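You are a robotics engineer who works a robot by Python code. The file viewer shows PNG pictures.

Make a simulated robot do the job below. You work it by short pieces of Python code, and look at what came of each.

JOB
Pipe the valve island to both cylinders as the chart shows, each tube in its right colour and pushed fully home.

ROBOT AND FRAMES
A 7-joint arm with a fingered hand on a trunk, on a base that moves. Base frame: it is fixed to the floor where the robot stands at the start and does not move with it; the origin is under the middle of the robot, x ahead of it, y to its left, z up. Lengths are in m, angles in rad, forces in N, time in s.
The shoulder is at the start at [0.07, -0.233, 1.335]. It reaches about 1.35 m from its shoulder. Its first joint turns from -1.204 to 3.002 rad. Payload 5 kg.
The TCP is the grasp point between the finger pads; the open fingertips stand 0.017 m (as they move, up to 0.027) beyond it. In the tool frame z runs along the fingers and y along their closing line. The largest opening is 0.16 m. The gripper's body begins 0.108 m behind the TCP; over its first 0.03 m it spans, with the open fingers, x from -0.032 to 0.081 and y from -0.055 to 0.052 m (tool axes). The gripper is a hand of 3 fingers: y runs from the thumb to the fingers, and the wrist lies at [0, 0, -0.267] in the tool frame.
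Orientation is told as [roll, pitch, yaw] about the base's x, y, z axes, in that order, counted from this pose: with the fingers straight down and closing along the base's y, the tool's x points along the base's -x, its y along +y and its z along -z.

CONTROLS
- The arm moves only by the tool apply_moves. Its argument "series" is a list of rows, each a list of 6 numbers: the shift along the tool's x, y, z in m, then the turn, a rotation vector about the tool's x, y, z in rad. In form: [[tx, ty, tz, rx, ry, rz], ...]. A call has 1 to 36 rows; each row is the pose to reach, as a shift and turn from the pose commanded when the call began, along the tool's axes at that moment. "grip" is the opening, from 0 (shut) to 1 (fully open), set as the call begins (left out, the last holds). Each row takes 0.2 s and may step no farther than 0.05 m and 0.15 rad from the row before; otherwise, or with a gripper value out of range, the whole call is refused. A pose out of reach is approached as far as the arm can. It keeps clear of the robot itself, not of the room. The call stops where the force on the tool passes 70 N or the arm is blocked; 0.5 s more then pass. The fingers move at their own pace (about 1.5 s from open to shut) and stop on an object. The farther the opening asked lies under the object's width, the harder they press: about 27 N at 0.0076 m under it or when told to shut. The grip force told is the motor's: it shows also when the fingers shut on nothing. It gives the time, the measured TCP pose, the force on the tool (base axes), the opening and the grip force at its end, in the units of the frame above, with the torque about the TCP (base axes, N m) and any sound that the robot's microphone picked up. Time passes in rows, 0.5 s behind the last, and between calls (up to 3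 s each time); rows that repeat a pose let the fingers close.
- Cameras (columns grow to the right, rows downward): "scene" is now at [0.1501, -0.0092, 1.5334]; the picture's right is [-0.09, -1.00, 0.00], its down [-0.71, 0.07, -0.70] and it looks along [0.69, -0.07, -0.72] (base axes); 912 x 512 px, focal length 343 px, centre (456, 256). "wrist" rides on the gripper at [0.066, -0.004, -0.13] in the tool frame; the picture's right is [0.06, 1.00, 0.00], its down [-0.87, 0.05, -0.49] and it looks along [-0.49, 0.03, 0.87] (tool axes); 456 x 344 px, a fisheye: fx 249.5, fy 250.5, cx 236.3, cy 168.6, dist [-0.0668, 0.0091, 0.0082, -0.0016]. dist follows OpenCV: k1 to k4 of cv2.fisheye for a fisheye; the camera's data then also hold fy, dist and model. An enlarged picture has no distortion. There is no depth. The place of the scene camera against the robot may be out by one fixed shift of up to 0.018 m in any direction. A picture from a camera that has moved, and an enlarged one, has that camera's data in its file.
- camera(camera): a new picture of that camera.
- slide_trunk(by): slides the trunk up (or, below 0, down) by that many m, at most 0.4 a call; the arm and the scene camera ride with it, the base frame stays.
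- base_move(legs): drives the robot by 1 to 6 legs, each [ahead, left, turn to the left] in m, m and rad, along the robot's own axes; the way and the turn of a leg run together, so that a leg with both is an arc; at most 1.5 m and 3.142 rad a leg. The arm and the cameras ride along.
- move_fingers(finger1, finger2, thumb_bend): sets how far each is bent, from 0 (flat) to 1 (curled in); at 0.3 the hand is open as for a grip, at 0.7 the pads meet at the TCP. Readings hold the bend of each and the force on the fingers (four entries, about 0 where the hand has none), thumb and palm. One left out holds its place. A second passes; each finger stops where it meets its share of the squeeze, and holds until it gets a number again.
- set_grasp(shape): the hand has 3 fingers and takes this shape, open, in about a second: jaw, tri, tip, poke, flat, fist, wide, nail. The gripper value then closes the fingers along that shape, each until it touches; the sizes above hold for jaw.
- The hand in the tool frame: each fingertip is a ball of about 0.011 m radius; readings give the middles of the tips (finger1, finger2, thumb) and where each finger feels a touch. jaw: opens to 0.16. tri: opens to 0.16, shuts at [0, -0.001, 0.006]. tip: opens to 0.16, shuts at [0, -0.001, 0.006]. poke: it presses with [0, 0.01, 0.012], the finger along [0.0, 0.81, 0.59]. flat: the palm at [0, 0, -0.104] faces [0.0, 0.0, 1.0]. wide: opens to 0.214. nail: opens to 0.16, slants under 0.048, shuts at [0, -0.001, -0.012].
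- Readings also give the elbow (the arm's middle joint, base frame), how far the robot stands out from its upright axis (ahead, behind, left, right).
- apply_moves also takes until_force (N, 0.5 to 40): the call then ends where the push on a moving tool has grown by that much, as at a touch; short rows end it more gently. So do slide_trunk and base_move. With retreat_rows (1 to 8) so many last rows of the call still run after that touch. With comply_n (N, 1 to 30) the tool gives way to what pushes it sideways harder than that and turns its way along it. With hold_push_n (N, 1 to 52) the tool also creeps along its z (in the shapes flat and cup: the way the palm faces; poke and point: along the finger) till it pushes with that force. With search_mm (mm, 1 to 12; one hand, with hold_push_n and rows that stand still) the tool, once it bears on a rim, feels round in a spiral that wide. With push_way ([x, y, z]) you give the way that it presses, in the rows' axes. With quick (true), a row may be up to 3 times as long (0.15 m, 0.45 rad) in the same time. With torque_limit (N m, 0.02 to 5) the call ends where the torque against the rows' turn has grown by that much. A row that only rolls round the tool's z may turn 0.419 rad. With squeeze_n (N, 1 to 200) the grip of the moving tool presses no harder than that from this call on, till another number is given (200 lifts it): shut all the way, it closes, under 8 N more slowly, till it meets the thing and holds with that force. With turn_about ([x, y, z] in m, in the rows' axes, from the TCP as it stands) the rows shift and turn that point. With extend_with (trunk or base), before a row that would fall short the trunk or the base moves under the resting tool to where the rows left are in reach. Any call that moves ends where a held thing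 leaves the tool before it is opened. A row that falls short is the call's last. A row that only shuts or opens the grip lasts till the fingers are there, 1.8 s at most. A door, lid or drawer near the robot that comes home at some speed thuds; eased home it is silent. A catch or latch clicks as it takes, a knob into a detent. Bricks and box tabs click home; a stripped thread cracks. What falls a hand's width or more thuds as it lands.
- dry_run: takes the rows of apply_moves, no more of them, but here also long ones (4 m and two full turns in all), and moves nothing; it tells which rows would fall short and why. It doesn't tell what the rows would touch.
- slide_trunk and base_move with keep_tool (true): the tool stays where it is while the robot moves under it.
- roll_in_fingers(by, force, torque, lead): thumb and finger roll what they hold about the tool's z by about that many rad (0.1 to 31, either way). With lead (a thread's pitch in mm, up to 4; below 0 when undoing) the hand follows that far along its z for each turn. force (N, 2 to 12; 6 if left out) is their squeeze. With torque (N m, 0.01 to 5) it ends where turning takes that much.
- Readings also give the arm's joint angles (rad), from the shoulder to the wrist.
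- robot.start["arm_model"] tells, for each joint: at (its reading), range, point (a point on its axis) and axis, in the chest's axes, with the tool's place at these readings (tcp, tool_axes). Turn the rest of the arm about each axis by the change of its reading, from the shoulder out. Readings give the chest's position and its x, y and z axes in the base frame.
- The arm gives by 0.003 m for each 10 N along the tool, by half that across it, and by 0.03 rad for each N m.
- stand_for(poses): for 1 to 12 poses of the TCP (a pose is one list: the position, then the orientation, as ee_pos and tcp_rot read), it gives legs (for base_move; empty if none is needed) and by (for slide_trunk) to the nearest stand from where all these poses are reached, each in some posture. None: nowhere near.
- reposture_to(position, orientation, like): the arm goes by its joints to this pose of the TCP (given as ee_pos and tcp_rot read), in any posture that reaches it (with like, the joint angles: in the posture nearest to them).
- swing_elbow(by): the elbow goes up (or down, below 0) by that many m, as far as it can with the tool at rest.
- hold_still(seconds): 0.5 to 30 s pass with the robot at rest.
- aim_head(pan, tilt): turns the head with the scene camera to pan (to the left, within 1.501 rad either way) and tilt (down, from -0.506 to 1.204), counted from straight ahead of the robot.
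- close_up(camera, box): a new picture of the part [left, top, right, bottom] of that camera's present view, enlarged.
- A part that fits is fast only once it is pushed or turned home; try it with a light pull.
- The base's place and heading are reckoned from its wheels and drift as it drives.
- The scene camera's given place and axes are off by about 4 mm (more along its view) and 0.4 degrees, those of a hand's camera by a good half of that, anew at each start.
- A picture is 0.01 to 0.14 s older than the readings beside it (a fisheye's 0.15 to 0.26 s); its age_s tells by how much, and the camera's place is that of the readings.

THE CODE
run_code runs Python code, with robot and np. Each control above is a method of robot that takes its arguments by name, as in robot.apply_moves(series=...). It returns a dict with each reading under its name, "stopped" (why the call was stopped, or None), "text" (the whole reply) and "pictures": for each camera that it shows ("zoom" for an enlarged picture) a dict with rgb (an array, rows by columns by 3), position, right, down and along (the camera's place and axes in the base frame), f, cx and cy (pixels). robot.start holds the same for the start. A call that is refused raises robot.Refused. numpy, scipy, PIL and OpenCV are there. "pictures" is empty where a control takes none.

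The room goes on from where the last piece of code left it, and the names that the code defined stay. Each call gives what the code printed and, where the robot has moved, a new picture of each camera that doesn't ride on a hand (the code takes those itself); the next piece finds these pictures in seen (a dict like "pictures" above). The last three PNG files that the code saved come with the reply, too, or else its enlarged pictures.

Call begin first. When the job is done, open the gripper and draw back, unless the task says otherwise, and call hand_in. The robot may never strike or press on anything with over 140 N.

Request:
begin()

```text
The code runs in /workdir/runs/start0.
t: 0.0
ee_pos: [0.4355, 0.3126, 1.138]
tcp_rot: [0.0, 0.001, 0.0]
wrist_force: [-0.9, -0.2, -0.2]
torque: [-0.03, -0.02, 0.0]
gripper_width: 0.1598
grasp_force: 0.0
shape: jaw
bend: [0.3, 0.3, 0.3]
finger forces: [0.0, 0.0, 0.0, 0.0, 0.0, 0.0]
fingertips: [[0.0147, 0.09, 0.0077], [-0.0148, 0.0899, 0.0066], [0.0003, -0.092, 0.005]]
joint angles: [1.929, -0.192, -1.496, 1.892, -1.461, 0.332, 2.115]
elbow: [0.5812, -0.0912, 1.5289]
trunk travel left (down, up): [-0.725, 0.215]
robot x, y, heading: [0.0018, 0.0004, -0.001]
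stands out: [0.682, 0.28, 0.415, 0.314]
chest position: [0.0056, 0.0003, 1.3351]
chest axes: [[1.0, 0.0, -0.004], [0.0, 1.0, 0.0002], [0.004, -0.0002, 1.0]]
head pan, tilt: [-0.094, 0.794]
at 0 s; pictures: scene
```

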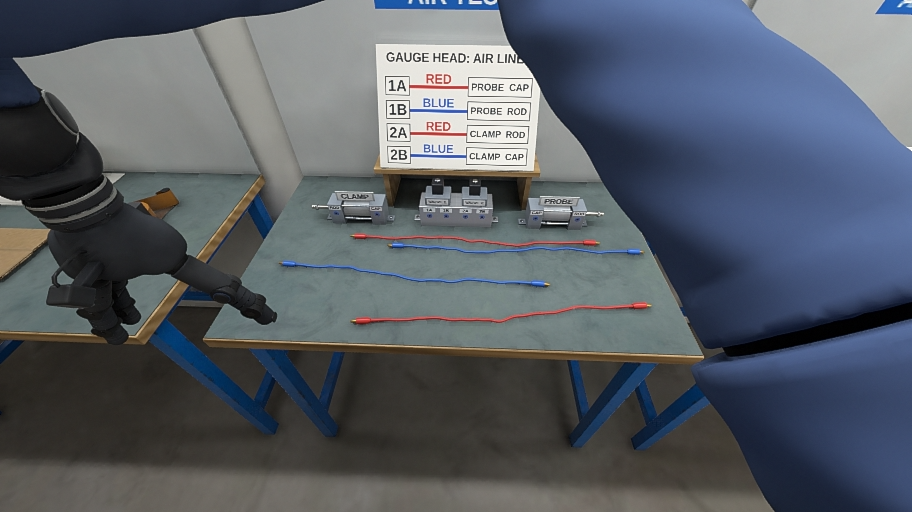

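```python
from PIL import Image
import json
print({k:(v if k not in('pictures','text') else '..') for k,v in robot.start.items()})
p=robot.start['pictures']['scene']
print({k:v for k,v in p.items() if k!='rgb'})
r=robot.close_up(camera='scene',box=[300,165,460,255])
r=robot.close_up(camera='scene',box=[400,160,520,240])
r=robot.close_up(camera='scene',box=[490,165,650,255])
print({k:v for k,v in r['pictures']['zoom'].items() if k!='rgb'}, r['pictures']['zoom']['rgb'].shape)
```

```text
{'stopped': None, 'text': '..', 't': 0.0, 'ee_pos': [0.4355, 0.3126, 1.138], 'tcp_rot': [0.0, 0.001, 0.0], 'wrist_force': [-0.9, -0.2, -0.2], 'torque': [-0.03, -0.02, 0.0], 'gripper_width': 0.1598, 'grasp_force': 0.0, 'shape': 'jaw', 'bend': [0.3, 0.3, 0.3], 'finger forces': [0.0, 0.0, 0.0, 0.0, 0.0, 0.0], 'fingertips': [[0.0147, 0.09, 0.0077], [-0.0148, 0.0899, 0.0066], [0.0003, -0.092, 0.005]], 'joint angles': [1.929, -0.192, -1.496, 1.892, -1.461, 0.332, 2.115], 'elbow': [0.5812, -0.0912, 1.5289], 'trunk travel left (down, up)': [-0.725, 0.215], 'robot x, y, heading': [0.0018, 0.0004, -0.001], 'stands out': [0.682, 0.28, 0.415, 0.314], 'chest position': [0.0056, 0.0003, 1.3351], 'chest axes': [[1.0, 0.0, -0.004], [0.0, 1.0, 0.0002], [0.004, -0.0002, 1.0]], 'head pan, tilt': [-0.094, 0.794], 'pictures': '..', 'arm_model': {'at': [1.92824, -0.19129, -1.49592, 1.89211, -1.46119, 0.33074, 2.11499], 'range': [[-1.15192, 2.96706], [-0.40143, 2.56563], [-2.56563, 2.56563], [0.03491, 2.51327], [-1.46608, 1.46608], [-2.00713, 2.00713], [-3.00197, 3.00197]], 'point': [[0.0646, -0.145, 0.0008], [0.0646, -0.2329, 0.0009], [0.2193, -0.2009, 0.0594], [0.5726, -0.0892, 0.196], [0.398, 0.2978, 0.163], [0.4248, 0.3136, 0.0741], [0.4252, 0.3136, 0.0191]], 'axis': [[0.0, -1.0, 0.0002], [0.3537, -0.0002,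 -0.9354], [0.9183, 0.1902, 0.3472], [-0.3394, -0.0733, 0.9378], [0.8069, 0.4896, 0.3303], [-0.5176, 0.8556, -0.0038], [0.007, -0.0002, -1.0]], 'slides': [False, False, False, False, False, False, False], 'tcp': [0.4267, 0.3135, -0.1927], 'tool_axes': [[-1.0, 0.0001, -0.007], [0.0001, 1.0, -0.0002], [0.007, -0.0002, -1.0]]}}
{'position': array([ 0.1501, -0.0092,  1.5334]), 'right': array([-9.330e-02, -9.956e-01,  2.000e-04]), 'down': array([-0.7134,  0.0667, -0.6976]), 'along': array([ 0.6945, -0.0652, -0.7165]), 'f': 342.7, 'cx': 456.0, 'cy': 256.0, 'age_s': 0.036}
{'position': array([ 0.1501, -0.0092,  1.5334]), 'right': array([-9.330e-02, -9.956e-01,  2.000e-04]), 'down': array([-0.7134,  0.0667, -0.6976]), 'along': array([ 0.6945, -0.0652, -0.7165]), 'f': 1949.7, 'cx': -192.5, 'cy': 517.7, 'age_s': 0.036} (512, 912, 3)
at 0 s; pictures: 002_zoom.png, 003_zoom.png, 004_zoom.png
```

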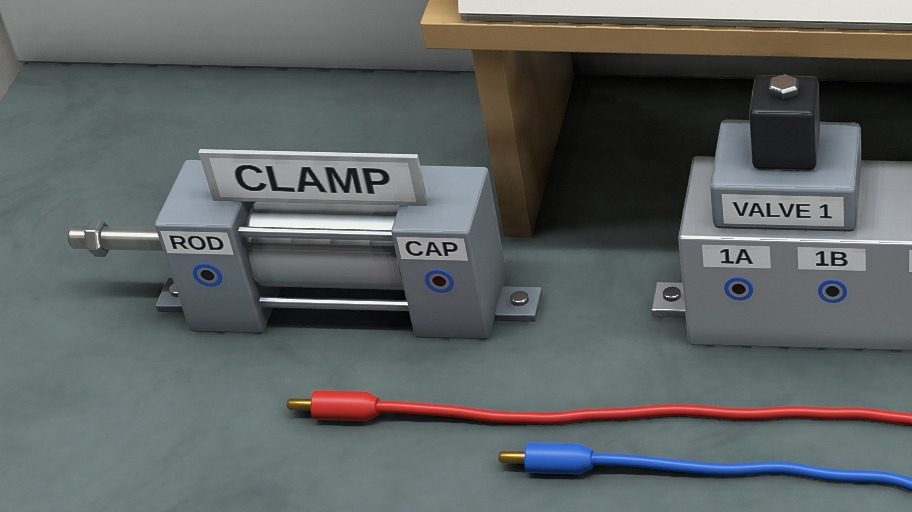

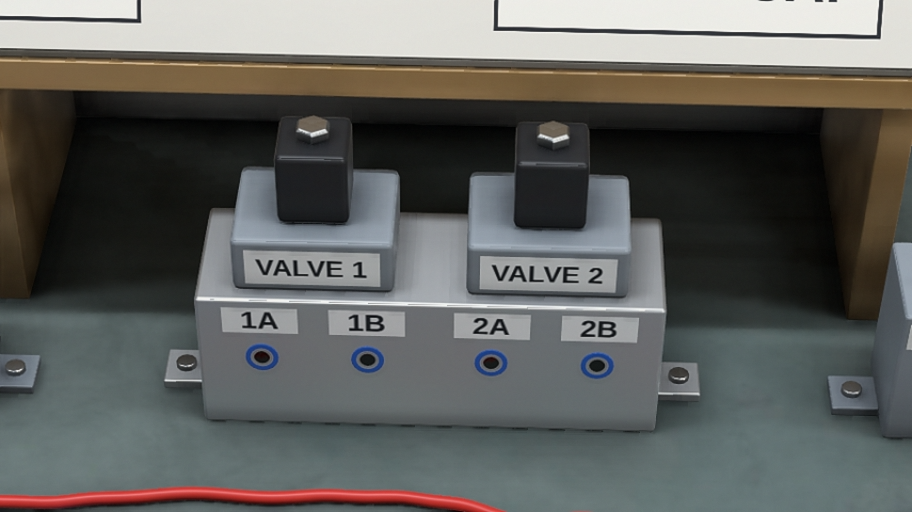

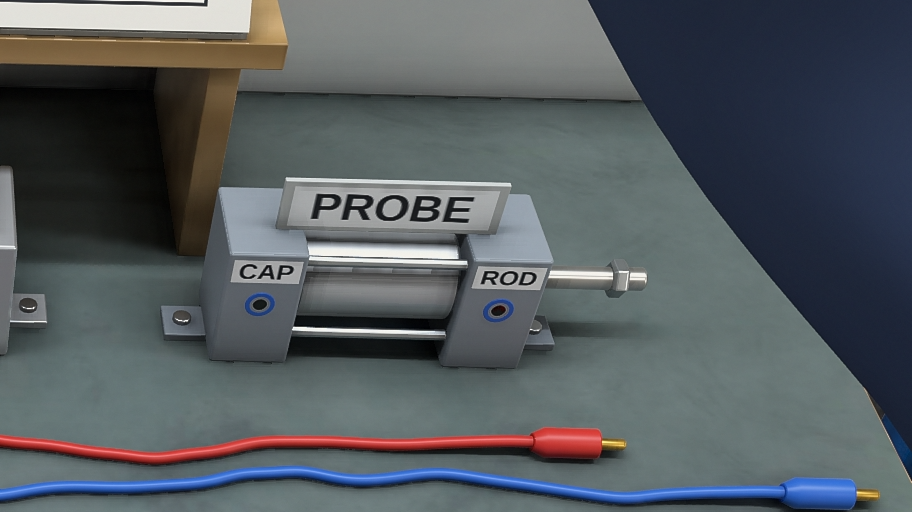

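```python
r=robot.close_up(camera='scene',box=[340,0,580,180])
r=robot.close_up(camera='scene',box=[260,200,680,360])
r=robot.camera(camera='wrist')
w=r['pictures']['wrist']
print({k:v for k,v in w.items() if k!='rgb'})
import os
print(os.getcwd(), os.listdir('.'))
```

```text
{'position': array([0.3706, 0.3091, 1.2676]), 'right': array([-6.33e-02,  9.98e-01,  7.00e-04]), 'down': array([0.8694, 0.0548, 0.491 ]), 'along': array([ 0.49  ,  0.0318, -0.8712]), 'f': 249.5, 'cx': 236.3, 'cy': 168.6, 'fy': 250.5, 'dist': array([-0.0668,  0.0091,  0.0082, -0.0016]), 'model': 'fisheye', 'age_s': 0.25}
/workdir/runs/start0 ['now.json', '.link', '.new', '.mark', '.shown', 'printed.txt', 'pics']
at 0 s; pictures: 005_zoom.png, 006_zoom.png
```

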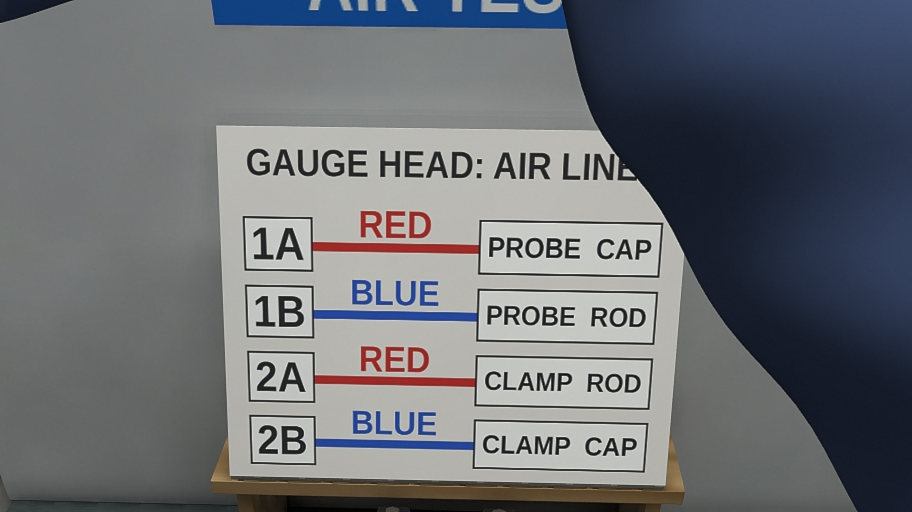

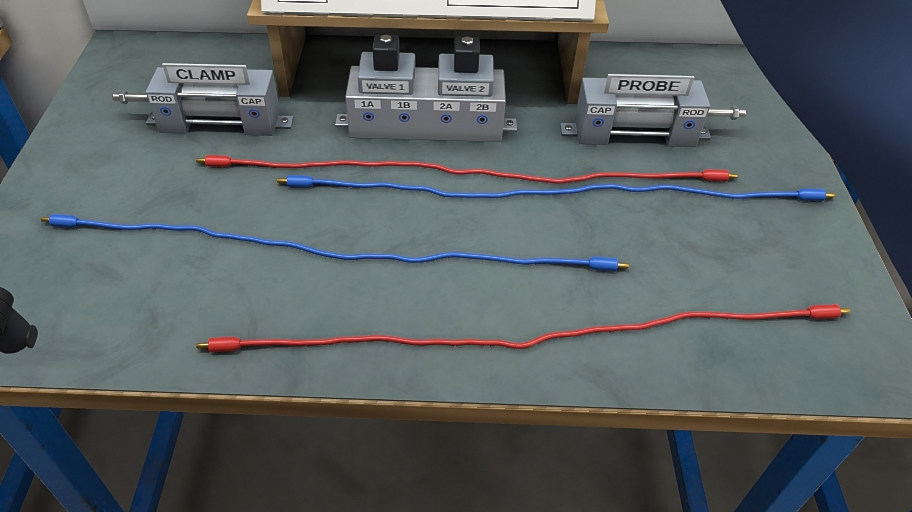

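```python
src = r'''
import numpy as np, cv2
from PIL import Image, ImageDraw
from scipy.spatial.transform import Rotation as Rot
np.set_printoptions(precision=4, suppress=True, linewidth=160)
R0=np.diag([-1.,1.,-1.])
def rpy2R(rpy): return Rot.from_euler('xyz',rpy).as_matrix()@R0
def R2rpy(R): return Rot.from_matrix(R@R0.T).as_euler('xyz')
def ray(p,u,v):
    if p.get('model')=='fisheye':
        K=np.array([[p['f'],0,p['cx']],[0,p['fy'],p['cy']],[0,0,1.]])
        q=cv2.fisheye.undistortPoints(np.array([[[u,v]]],float),K,np.array(p['dist'],float))[0,0]
        x,y=q
    else:
        x=(u-p['cx'])/p['f']; y=(v-p['cy'])/p.get('fy',p['f'])
    d=x*np.array(p['right'])+y*np.array(p['down'])+np.array(p['along'])
    return np.array(p['position'],float), d/np.linalg.norm(d)
def proj(p,X):
    d=np.array(X,float)-p['position']
    c=np.array([d@p['right'],d@p['down'],d@p['along']])
    if p.get('model')=='fisheye':
        r=np.hypot(c[0],c[1]); th=np.arctan2(r,c[2]); k=p['dist']
        td=th*(1+k[0]*th**2+k[1]*th**4+k[2]*th**6+k[3]*th**8)
        return np.array([p['cx']+p['f']*td*c[0]/max(r,1e-9),p['cy']+p['fy']*td*c[1]/max(r,1e-9)])
    return np.array([p['cx']+p['f']*c[0]/c[2],p['cy']+p.get('fy',p['f'])*c[1]/c[2]])
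def onz(p,u,v,z):
    o,d=ray(p,u,v); return o+d*(z-o[2])/d[2]
def onplane(p,u,v,P,n):
    o,d=ray(p,u,v); n=np.array(n,float); return o+d*((np.array(P)-o)@n)/(d@n)
def tri(rays):
    A=np.zeros((3,3));b=np.zeros(3)
    for o,d in rays:
        M=np.eye(3)-np.outer(d,d);A+=M;b+=M@o
    X=np.linalg.solve(A,b)
    return X,[float(np.linalg.norm(np.cross(X-o,d))) for o,d in rays]
def save(p,name,scale=1):
    im=Image.fromarray(np.asarray(p['rgb'] if isinstance(p,dict) else p).astype(np.uint8))
    if scale!=1: im=im.resize((int(im.width*scale),int(im.height*scale)),Image.LANCZOS)
    im.save(name)
def meta(p): return {k:v for k,v in p.items() if k!='rgb'}
'''
open('h.py','w').write(src); exec(src)
save(w,'w.png',2)
S0=robot.start['pictures']['scene']
```

```text
at 0 s; pictures: w.png
```

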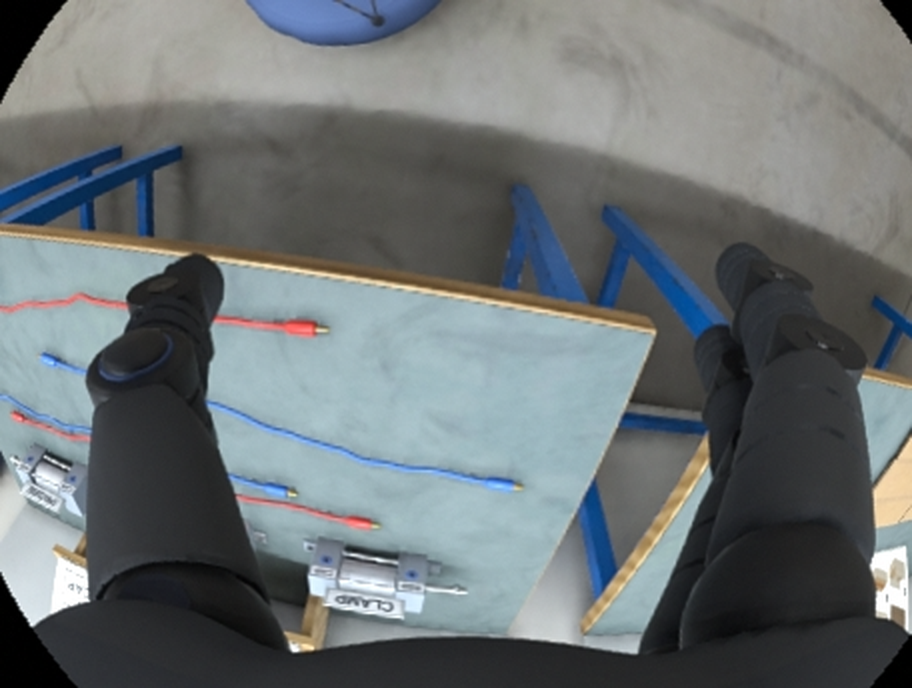

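```python
def z2s(box,u,v,W=912,H=512):
    # approx mapping zoom px -> scene px for a close_up of the box
    l,t,r,b=box; s=min(W/(r-l),H/(b-t)); return ((l+r)/2+(u-W/2)/s,(t+b)/2+(v-H/2)/s)
B=[260,200,680,360]
pairs={'corner':((204,339),(657,330)),
'red near L tip':(z2s(B,197,346),(330,330)),
'blue L tip':(z2s(B,41,220),(523,487)),
'red far L tip':(z2s(B,196,161),(381,525)),
'blue far L tip':(z2s(B,276,181),(298,493)),
'clamp rod':(z2s(B,165,111),(413,574)),
'clamp cap':(z2s(B,254,114),(326,560))}
for k,(s,ww) in pairs.items():
    print(k,s,tri([ray(S0,*s),ray(w,ww[0]/2,ww[1]/2)]))
```

```text
corner (204, 339) (array([0.5699, 0.4864, 0.8933]), [0.0068008472172052135, 0.006800847217205486])
red near L tip (350.7236842105263, 321.44736842105266) (array([0.6004, 0.1882, 0.8716]), [0.005659174601553013, 0.005659174601553025])
blue L tip (278.88157894736844, 263.42105263157896) (array([0.8008, 0.3966, 0.8682]), [0.007454807083566787, 0.007454807083566879])
red far L tip (350.2631578947368, 236.25) (array([0.8948, 0.2231, 0.8641]), [0.007928500603471897, 0.007928500603472137])
blue far L tip (387.10526315789474, 245.46052631578948) (array([0.8459, 0.1168, 0.8653]), [0.007519409059434738, 0.00751940905943454])
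clamp rod (335.9868421052631, 213.2236842105263) (array([0.9697, 0.2665, 0.8913]), [0.00821143351492679, 0.008211433514926687])
clamp cap (376.9736842105263, 214.60526315789474) (array([0.9484, 0.1457, 0.8957]), [0.0068699092959273, 0.006869909295927185])
at 0 s; pictures: none, as the robot has not moved
```

```python
zt=0.865
for k,(u,v) in {'FL':(204,339),'FR':(702,356),'BL':(303,177),'BR':(603,183)}.items(): print(k,onz(S0,u,v,zt))
ends={'rnL':((197,346),(240,343)),'rnR':((851,312),(810,313)),'bnL':((41,220),(78,221)),'bnR':((629,267),(590,263)),
'bfL':((276,181),(313,182)),'bfR':((835,197),(798,195)),'rfL':((196,161),(231,162)),'rfR':((739,177),(703,175))}
for k,(a,b) in ends.items():
    A=onz(S0,*z2s(B,*a),zt+.007);Bb=onz(S0,*z2s(B,*b),zt+.007);print(k,A,Bb,np.linalg.norm(A-Bb))
for k,a in {'cROD':(165,111),'cCAP':(254,114),'1A':(368,117),'1B':(404,118),'2A':(446,119),'2B':(482,120),'pCAP':(598,123),'pROD':(689,125)}.items():
    print(k,onz(S0,*z2s(B,*a),0.90))
```

```text
FL [0.5956 0.5063 0.865 ]
FR [ 0.4548 -0.5617  0.865 ]
BL [1.2332 0.4285 0.865 ]
BR [ 1.0994 -0.6054  0.865 ]
rnL [0.6069 0.188  0.872 ] [0.6065 0.1435 0.872 ] 0.044480236808886416
rnR [ 0.5849 -0.5144  0.872 ] [ 0.5877 -0.4695  0.872 ] 0.04506506979044659
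bnL [0.8075 0.3983 0.872 ] [0.8016 0.3532 0.872 ] 0.04550633021562239
bnR [ 0.669 -0.292  0.872] [ 0.679 -0.249  0.872] 0.04417726659473865
bfL [0.8497 0.1173 0.872 ] [0.8434 0.0701 0.872 ] 0.04753686685097268
bfR [ 0.7554 -0.5808  0.872 ] [ 0.7632 -0.5362  0.872 ] 0.04523017338627929
rfL [0.8976 0.2237 0.872 ] [0.8913 0.1777 0.872 ] 0.04638229061220352
rfR [ 0.8017 -0.4751  0.872 ] [ 0.8096 -0.4303  0.872 ] 0.045476636929863215
cROD [0.9714 0.2676 0.9   ]
cCAP [0.9537 0.1474 0.9   ]
1A [ 0.9331 -0.0051  0.9   ]
1B [ 0.9265 -0.053   0.9   ]
2A [ 0.9191 -0.1087  0.9   ]
2B [ 0.9126 -0.1563  0.9   ]
pCAP [ 0.8921 -0.3089  0.9   ]
pROD [ 0.8768 -0.4279  0.9   ]
at 0 s; pictures: none, as the robot has not moved
```

```python
src2 = r'''
ST={}
def upd(r):
    if 'ee_pos' in r: ST['r']=r
    return r
def pose():
    r=ST['r']; return np.array(r['ee_pos'],float), rpy2R(r['tcp_rot'])
def brief(r=None,keys=('t','ee_pos','tcp_rot','wrist_force','torque','gripper_width','grasp_force','fingertips','finger forces','joint angles','stopped')):
    r=r or ST['r']
    print(' | '.join(f"{k}={r.get(k)}" for k in keys))
def rows_to(P,R,step=0.04,rstep=0.12,P0=None,Rs=None,nmin=1):
    if P0 is None: P0,Rs=pose()
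    d=Rs.T@(np.array(P,float)-P0); rv=Rot.from_matrix(Rs.T@R).as_rotvec()
    n=int(max(nmin,np.ceil(np.linalg.norm(d)/step),np.ceil(np.linalg.norm(rv)/rstep)))
    return [list(map(float,np.r_[d*i/n,rv*i/n])) for i in range(1,n+1)]
def goto(P,R=None,step=0.04,rstep=0.12,hold=0,**kw):
    if R is None: R=pose()[1]
    for _ in range(4):
        rows=rows_to(P,R,step,rstep)
        last=len(rows)+hold<=36
        rows=rows+[rows[-1]]*hold if last else rows[:30]
        r=upd(robot.apply_moves(series=rows,**kw))
        if r['stopped']: print('STOPPED',r['stopped']); break
        if last: break
    return r
def dry(P,R):
    return robot.dry_run(series=rows_to(P,R,0.1,0.3))['text']
def grip(g,n=3,**kw):
    return upd(robot.apply_moves(series=[[0]*6]*n,grip=g,**kw))
def cam(c='wrist'):
    return robot.camera(camera=c)['pictures'][c]
def zoom(box,c='wrist'):
    return robot.close_up(camera=c,box=[int(round(b)) for b in box])['pictures']['zoom']
'''
open('h2.py','w').write(src2); exec(src2)
r=upd(robot.set_grasp(shape='nail')); print(r['text'])
r=grip(0.15,8); print(r['text'])
w=cam(); save(w,'w_nail.png',2)
z=zoom([0,170,320,370],'scene'); save(z,'s_nail.png')
```

```text
t: 0.9
ee_pos: [0.4357, 0.3124, 1.1381]
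tcp_rot: [0.0, 0.001, 0.0]
wrist_force: [0.3, 0.7, 1.5]
torque: [0.0, 0.01, 0.01]
gripper_width: 0.1598
grasp_force: 0.1
shape: nail
bend: [0.3, 0.3, 0.3]
finger forces: [0.0, 0.1, 0.0, 0.0, 0.0, 0.0]
fingertips: [[0.0147, 0.09, 0.0077], [-0.0148, 0.0899, 0.0066], [0.0003, -0.092, 0.005]]
joint angles: [1.929, -0.19, -1.496, 1.892, -1.461, 0.332, 2.114]
elbow: [0.5812, -0.0912, 1.5289]
trunk travel left (down, up): [-0.725, 0.215]
robot x, y, heading: [0.0018, 0.0004, -0.001]
stands out: [0.682, 0.28, 0.415, 0.314]
chest position: [0.0056, 0.0003, 1.3351]
chest axes: [[1.0, 0.0, -0.004], [0.0, 1.0, 0.0002], [0.004, -0.0002, 1.0]]
head pan, tilt: [-0.094, 0.794]
t: 5.9
ee_pos: [0.4355, 0.3141, 1.1397]
tcp_rot: [0.0, 0.001, 0.0]
wrist_force: [0.2, 0.4, 1.2]
mean force: [0.06, -0.03, 0.04]
torque: [0.0, 0.0, -0.01]
gripper_width: 0.0229
grasp_force: 0.1
shape: nail
bend: [0.7, 0.7, 0.55]
finger forces: [0.0, 0.0, 0.0, 0.0, 0.0, 0.0]
fingertips: [[0.0144, 0.0218, -0.0119], [-0.015, 0.022, -0.0116], [-0.0002, -0.024, -0.0141]]
joint angles: [1.929, -0.192, -1.492, 1.894, -1.463, 0.333, 2.117]
elbow: [0.5797, -0.0886, 1.5282]
joints allow a turn about the tool's z of: [0.873, -5.236]
trunk travel left (down, up): [-0.725, 0.215]
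robot x, y, heading: [0.0018, 0.0004, -0.001]
stands out: [0.682, 0.28, 0.398, 0.314]
chest position: [0.0056, 0.0003, 1.3351]
chest axes: [[1.0, 0.0, -0.004], [0.0, 1.0, 0.0002], [0.004, -0.0002, 1.0]]
head pan, tilt: [-0.094, 0.794]
at 6 s; pictures: scene, w_nail.png, s_nail.png
```

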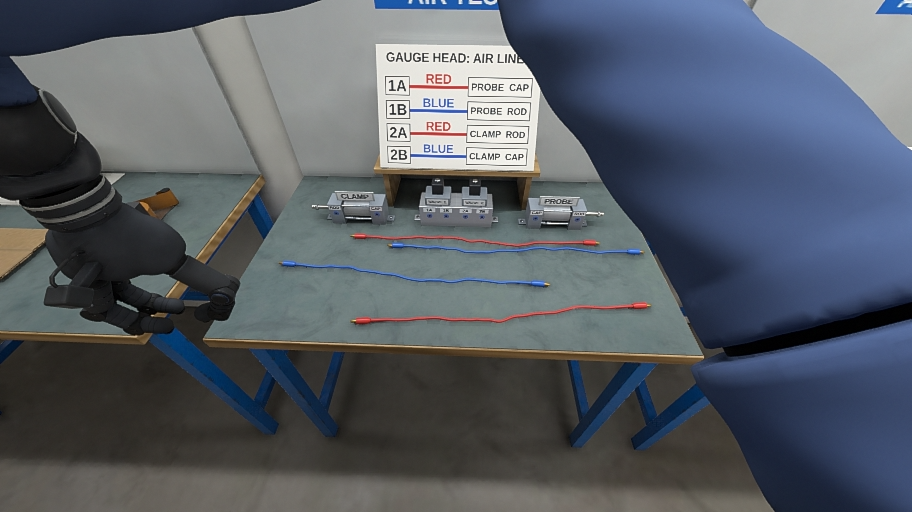

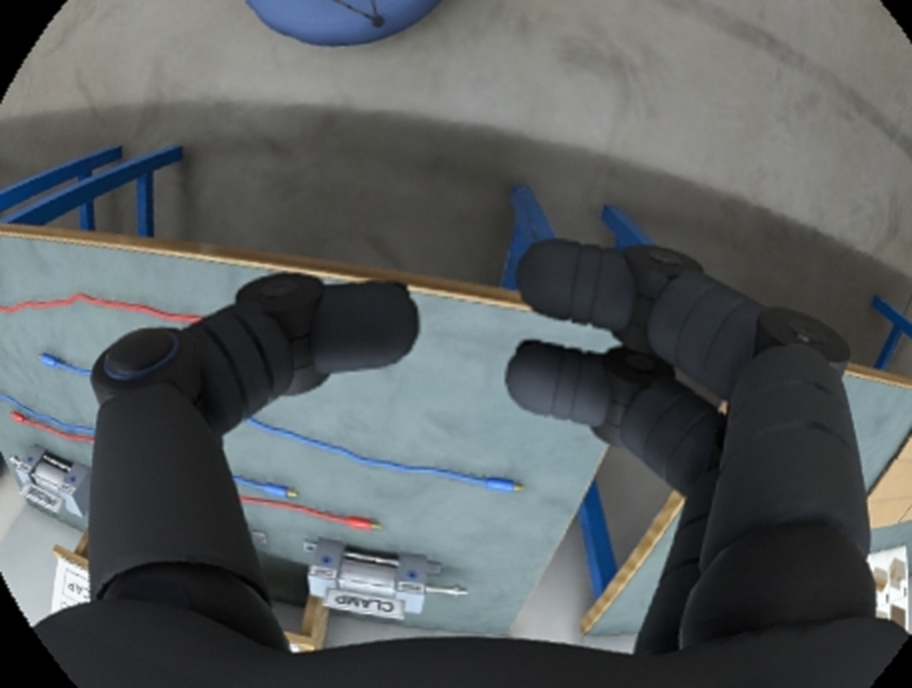

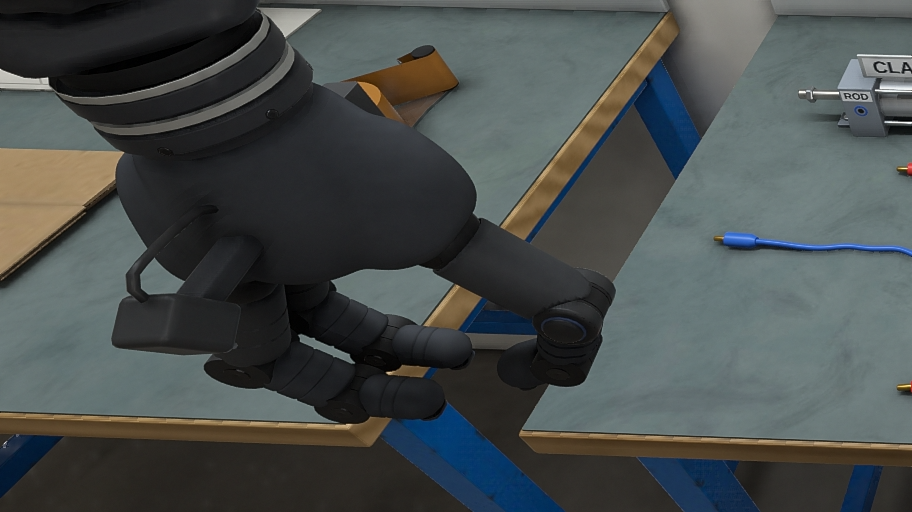

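```python
ims=[]
for sh in ['tip','tri','jaw']:
    r=upd(robot.set_grasp(shape=sh))
    r=grip(0.085,9); print(sh); brief(); print(r['bend'])
    w=cam(); z=zoom([0,220,260,366],'scene')
    a=cv2.resize(w['rgb'],(679,512)); ims.append(np.hstack([a,z['rgb']]))
    save(ims[-1],f'sh_{sh}.png')
```

```text
tip
t=11.4 | ee_pos=[0.4356, 0.3141, 1.1396] | tcp_rot=[0.0, 0.001, 0.0] | wrist_force=[0.0, 0.2, -0.5] | torque=[0.02, -0.01, -0.03] | gripper_width=0.0132 | grasp_force=0.1 | fingertips=[[0.0145, 0.0175, 0.0058], [-0.0154, 0.0172, 0.0065], [0.0001, -0.0186, 0.005]] | finger forces=[0.1, 0.0, 0.1, 0.1, 0.1, 0.1] | joint angles=[1.929, -0.192, -1.494, 1.894, -1.463, 0.333, 2.117] | stopped=None
[0.67, 0.67, 0.66]
tri
t=16.8 | ee_pos=[0.4356, 0.3141, 1.1396] | tcp_rot=[0.0, 0.001, 0.0] | wrist_force=[0.2, -0.7, 0.6] | torque=[0.0, 0.02, 0.05] | gripper_width=0.0132 | grasp_force=0.0 | fingertips=[[0.015, 0.0176, 0.0059], [-0.0149, 0.0172, 0.0054], [-0.0002, -0.0194, 0.0053]] | finger forces=[0.0, 0.0, 0.0, 0.0, 0.1, 0.0] | joint angles=[1.929, -0.192, -1.494, 1.894, -1.463, 0.333, 2.117] | stopped=None
[0.67, 0.67, 0.67]
jaw
t=22.2 | ee_pos=[0.4356, 0.3141, 1.1396] | tcp_rot=[0.0, 0.001, 0.0] | wrist_force=[-0.2, 1.0, -0.8] | torque=[-0.01, 0.0, -0.01] | gripper_width=0.0131 | grasp_force=0.1 | fingertips=[[0.0154, 0.0173, 0.0069], [-0.0151, 0.0175, 0.0055], [0.0, -0.0195, 0.0049]] | finger forces=[0.0, 0.0, 0.1, 0.0, 0.0, 0.0] | joint angles=[1.929, -0.192, -1.494, 1.894, -1.463, 0.333, 2.117] | stopped=None
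[0.67, 0.67, 0.67]
at 22 s; pictures: scene, sh_tip.png, sh_tri.png, sh_jaw.png
```

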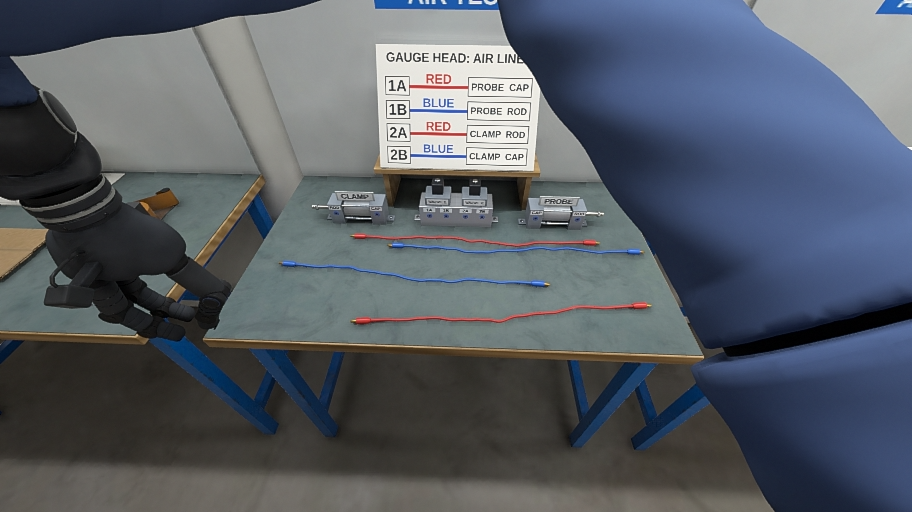

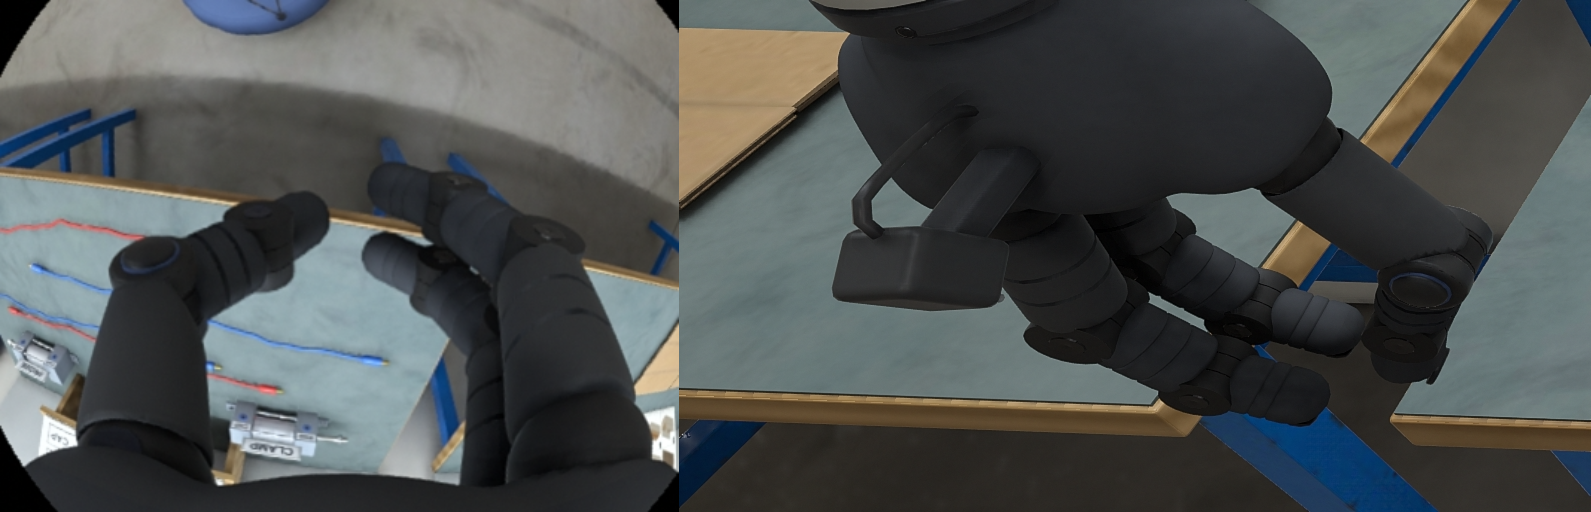

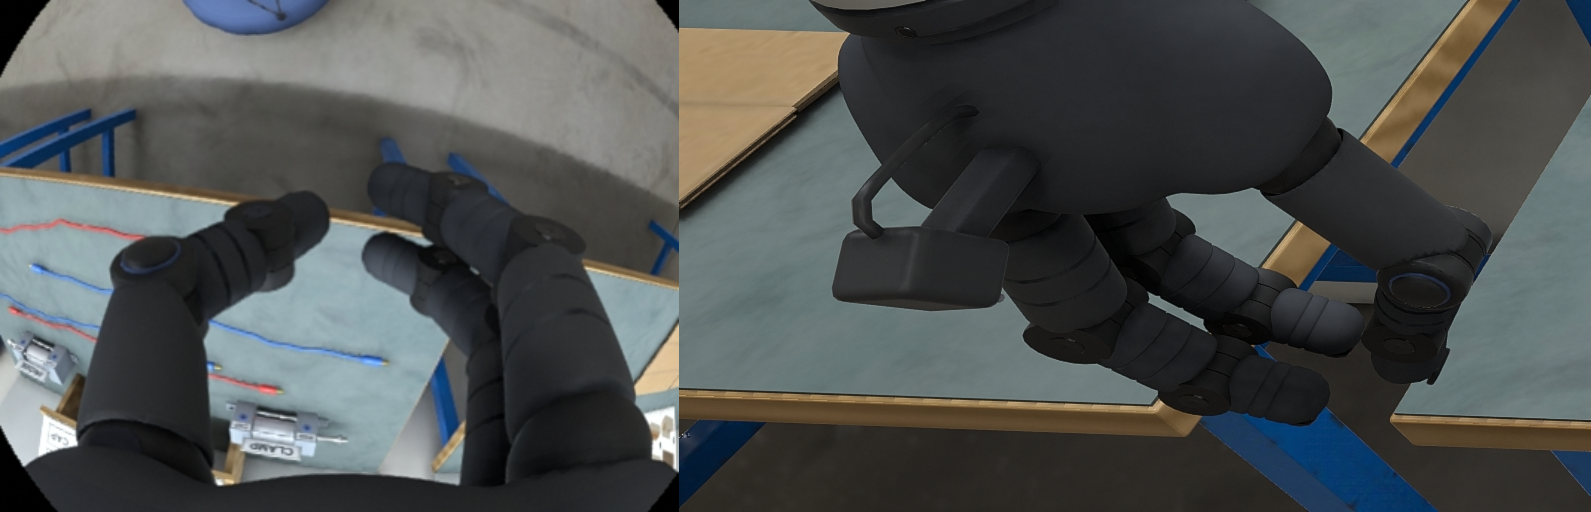

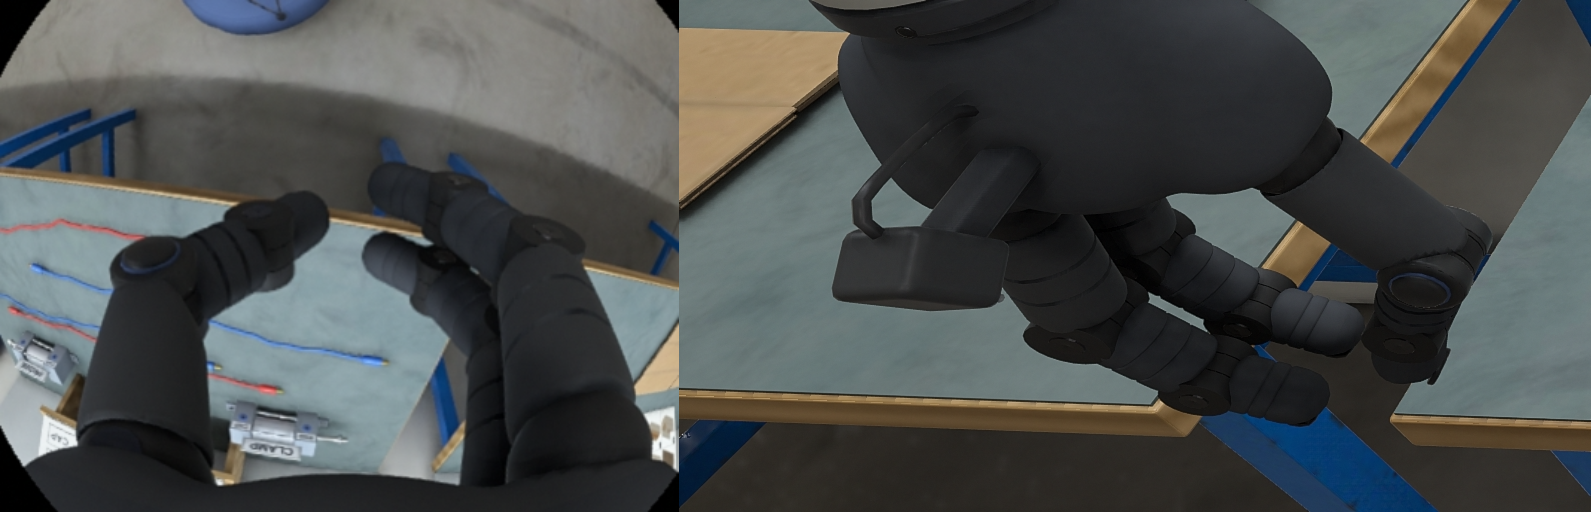

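```python
r=upd(robot.base_move(legs=[[0.15,0.11,0.0],[0,0,-0.13]])); print(r['text'])
```

```text
t: 24.9
ee_pos: [0.6239, 0.3629, 1.1394]
tcp_rot: [0.0, 0.001, -0.134]
wrist_force: [-0.2, 0.4, -0.5]
torque: [-0.01, -0.02, 0.01]
gripper_width: 0.0132
grasp_force: 0.2
shape: jaw
bend: [0.67, 0.67, 0.67]
finger forces: [0.1, 0.0, 0.0, 0.1, 0.1, 0.0]
fingertips: [[0.0154, 0.0173, 0.0069], [-0.0151, 0.0175, 0.0055], [0.0, -0.0195, 0.0049]]
joint angles: [1.929, -0.192, -1.494, 1.892, -1.463, 0.333, 2.117]
elbow: [0.7159, -0.0561, 1.5281]
trunk travel left (down, up): [-0.725, 0.215]
robot x, y, heading: [0.1503, 0.108, -0.136]
stands out: [0.681, 0.28, 0.381, 0.315]
chest position: [0.1569, 0.1105, 1.3353]
chest axes: [[0.9911, -0.1334, -0.004], [0.1334, 0.9911, 0.0004], [0.0039, -0.0009, 1.0]]
head pan, tilt: [-0.094, 0.794]
at 25 s; pictures: scene
```

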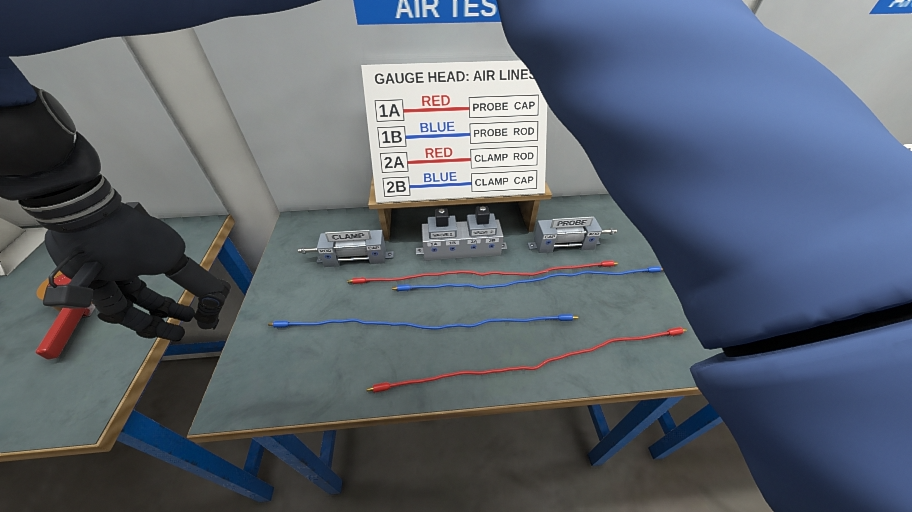

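```python
src3=r'''
YT=-0.134
RT=Rot.from_euler('z',YT).as_matrix()
def W(x,y,z): return RT@np.array([x,y,z],float)
def T(P): return RT.T@np.array(P,float)
def Rz(a): return Rot.from_euler('z',a).as_matrix()
def Ry(a): return Rot.from_euler('y',a).as_matrix()
def Rx(a): return Rot.from_euler('x',a).as_matrix()
D=np.pi/180
def ori(yaw=0,pitch=0,twist=0):
    # yaw vs table (deg), pitch = fingers lean forward (deg), twist about the vertical before the lean
    return RT@Rz(yaw*D)@Ry(-pitch*D)@Rz(twist*D)@R0
'''
open('h3.py','w').write(src3); exec(src3)
print(T(pose()[0]))
P=W(0.80,0.335,0.98);R=ori(0,25)
print(dry(P,R))
r=goto(P,R,grip=1.0); brief()
V={}
V['c1']=cam(); save(V['c1'],'a.png',2)
```

```text
[0.5698 0.443  1.1394]
every row is in reach
fingertips at the last pose, as now bent (base frame): [[0.828, 0.244, 0.968], [0.855, 0.241, 0.98], [0.837, 0.207, 0.975]]
t=27.0 | ee_pos=[0.8364, 0.2252, 0.9813] | tcp_rot=[-0.001, -0.428, -0.131] | wrist_force=[-0.3, 0.2, -0.1] | torque=[-0.02, -0.02, -0.01] | gripper_width=0.1601 | grasp_force=0.0 | fingertips=[[0.0147, 0.0913, 0.0069], [-0.0149, 0.0907, 0.0066], [-0.0001, -0.0919, 0.0055]] | finger forces=[0.0, 0.0, 0.1, 0.1, 0.0, 0.0] | joint angles=[1.993, -0.106, -2.039, 1.927, -1.136, -0.168, 1.998] | stopped=None
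at 27 s; pictures: scene, a.png
```

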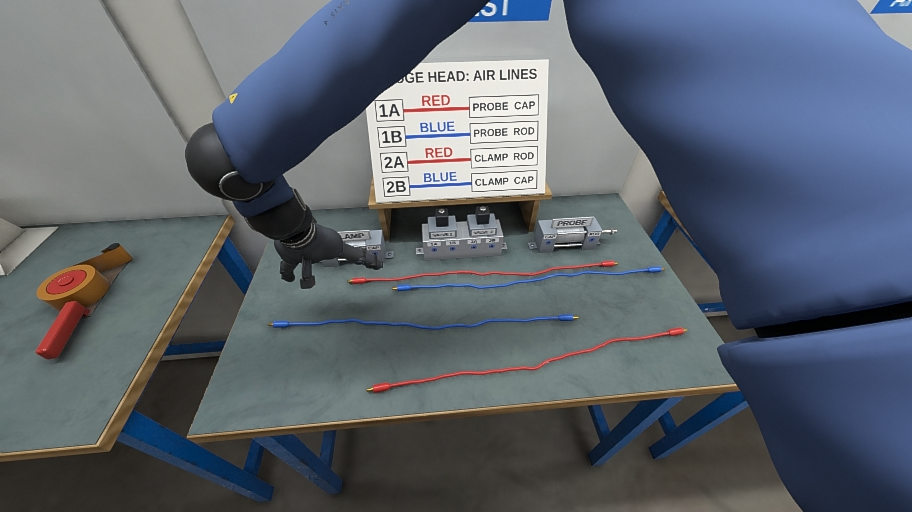

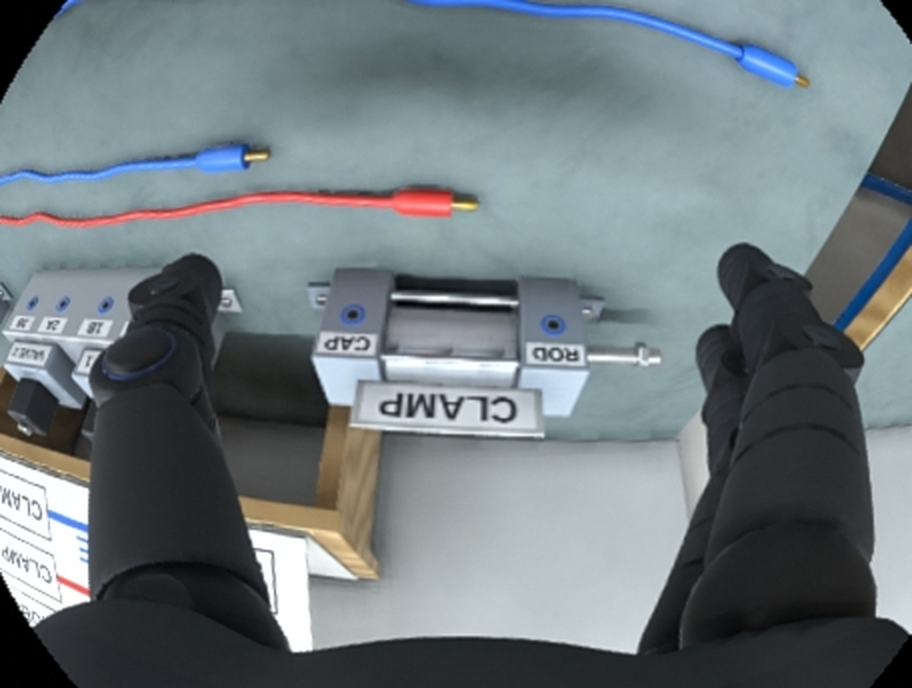

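```python
z1=zoom([150,130,210,175]); print(meta(z1), z1['rgb'].shape)
z2=zoom([185,75,255,128])
z3=zoom([140,80,320,216])
```

```text
{'position': array([0.7229, 0.236 , 1.0722]), 'right': array([ 0.0749,  0.9967, -0.0288]), 'down': array([ 0.589 , -0.0209,  0.8079]), 'along': array([ 0.8047, -0.0775, -0.5886]), 'f': 1701.1, 'cx': 630.3, 'cy': 344.1, 'age_s': 0.242} (456, 456, 3)
at 27 s; pictures: 032_zoom.png, 033_zoom.png, 034_zoom.png
```

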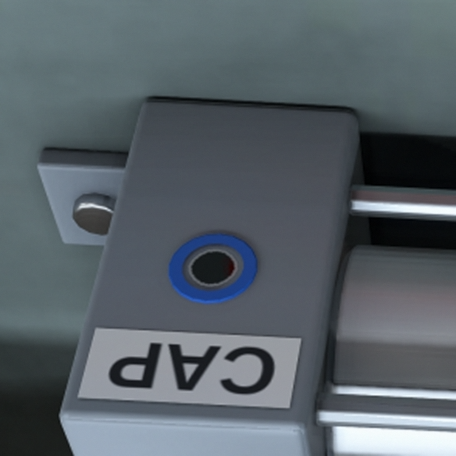

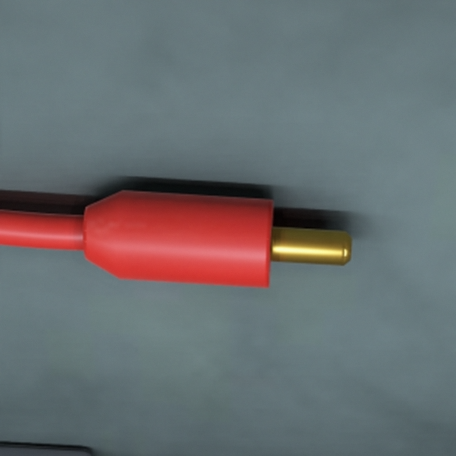

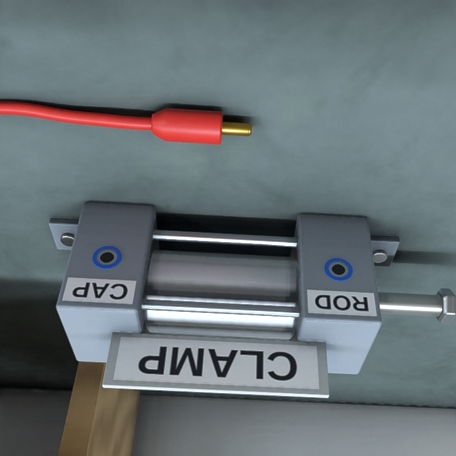

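```python
src4=r'''
def zoom_at(w,X,half=30):
    u,v=proj(w,X)
    if not(half<=u<=456-half and half<=v<=344-half): return None
    return zoom([u-half,v-half,u+half,v+half])
def find_ring(z,X=None):
    im=z['rgb'].astype(int); r,g,b=im[...,0],im[...,1],im[...,2]
    m=((b-r>55)&(b-g>35)).astype(np.uint8)
    m=cv2.morphologyEx(m,cv2.MORPH_CLOSE,np.ones((3,3),np.uint8))
    cs,h=cv2.findContours(m,cv2.RETR_CCOMP,cv2.CHAIN_APPROX_NONE)
    c0=proj(z,X) if X is not None else np.array([228,228])
    best=None
    for i,c in enumerate(cs):
        if h[0][i][3]==-1 and h[0][i][2]!=-1 and len(c)>40:
            e=cv2.fitEllipse(c); a=cv2.contourArea(c)
            if abs(a/(np.pi/4*e[1][0]*e[1][1])-1)>0.08 or min(e[1])/max(e[1])<0.3: continue
            d=np.linalg.norm(np.array(e[0])-c0)
            if best is None or d<best[0]: best=(d,e)
    if best is None: return None
    return best[1]
'''
open('h4.py','w').write(src4); exec(src4)
PORT0={'cROD':(0.9714,0.2676),'cCAP':(0.9537,0.1474),'1A':(0.9331,-0.0051),'1B':(0.9265,-0.053),'2A':(0.9191,-0.1087),'2B':(0.9126,-0.1563),'pCAP':(0.8921,-0.3089),'pROD':(0.8768,-0.4279)}
PORT0={k:np.array([*v,0.9]) for k,v in PORT0.items()}
OBS={k:[] for k in PORT0}
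VIEWS=[]
def survey():
    w=cam(); VIEWS.append(w); out=[]
    for k,X in PORT0.items():
        u,v=proj(w,X)
        if not(125<u<345 and 40<v<290): continue
        z=zoom_at(w,X,34)
        if z is None: continue
        e=find_ring(z,X)
        if e is not None:
            OBS[k].append((ray(z,*e[0]),e,meta(z))); out.append((k,np.round(e[0]).tolist(),np.round(e[1]).tolist()))
    print(T(pose()[0]),out)
survey()
for y in [0.25,0.15,0.07,0.0,-0.1,-0.2,-0.3]:
    r=goto(W(0.80,y,0.98),ori(0,25),hold=1); survey()
brief()
```

```text
[0.7988 0.3349 0.9813] [('cROD', [184.0, 156.0], [63.0, 80.0]), ('cCAP', [209.0, 170.0], [63.0, 81.0])]
[0.7994 0.2501 0.9779] [('cROD', [175.0, 157.0], [48.0, 68.0]), ('cCAP', [187.0, 152.0], [68.0, 84.0]), ('1A', [213.0, 172.0], [51.0, 72.0])]
[0.7996 0.1506 0.9795] [('cCAP', [190.0, 165.0], [52.0, 72.0]), ('1A', [205.0, 156.0], [67.0, 83.0]), ('1B', [221.0, 169.0], [60.0, 79.0])]
[0.7999 0.0702 0.9786] [('1A', [189.0, 157.0], [65.0, 82.0]), ('1B', [202.0, 157.0], [68.0, 84.0]), ('2A', [212.0, 159.0], [64.0, 82.0]), ('2B', [218.0, 174.0], [56.0, 76.0])]
[0.8011 0.0005 0.9806] [('1A', [180.0, 163.0], [53.0, 72.0]), ('1B', [184.0, 158.0], [62.0, 79.0]), ('2A', [190.0, 152.0], [67.0, 83.0]), ('2B', [195.0, 153.0], [66.0, 83.0])]
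[ 0.7995 -0.102   0.9811] [('2A', [194.0, 163.0], [54.0, 73.0]), ('2B', [198.0, 158.0], [63.0, 79.0]), ('pCAP', [222.0, 168.0], [59.0, 78.0])]
[ 0.7993 -0.1989  0.9795] [('pCAP', [142.0, 156.0], [68.0, 83.0]), ('pROD', [170.0, 170.0], [54.0, 76.0])]
[ 0.8012 -0.3014  0.9816] [('pCAP', [162.0, 170.0], [54.0, 73.0]), ('pROD', [172.0, 163.0], [67.0, 84.0])]
t=35.8 | ee_pos=[0.7538, -0.4057, 0.9816] | tcp_rot=[-0.001, -0.435, -0.134] | wrist_force=[-0.5, -0.2, 0.0] | torque=[0.0, 0.02, 0.01] | gripper_width=0.1601 | grasp_force=0.0 | fingertips=[[0.0147, 0.0913, 0.0069], [-0.0149, 0.0907, 0.0066], [-0.0001, -0.0919, 0.0055]] | finger forces=[0.0, 0.0, 0.1, 0.0, 0.0, 0.0] | joint angles=[1.993, 1.262, -2.129, 2.243, -1.112, -0.353, 0.899] | stopped=None
at 36 s; pictures: scene, 068_zoom.png, 071_zoom.png, 072_zoom.png
```

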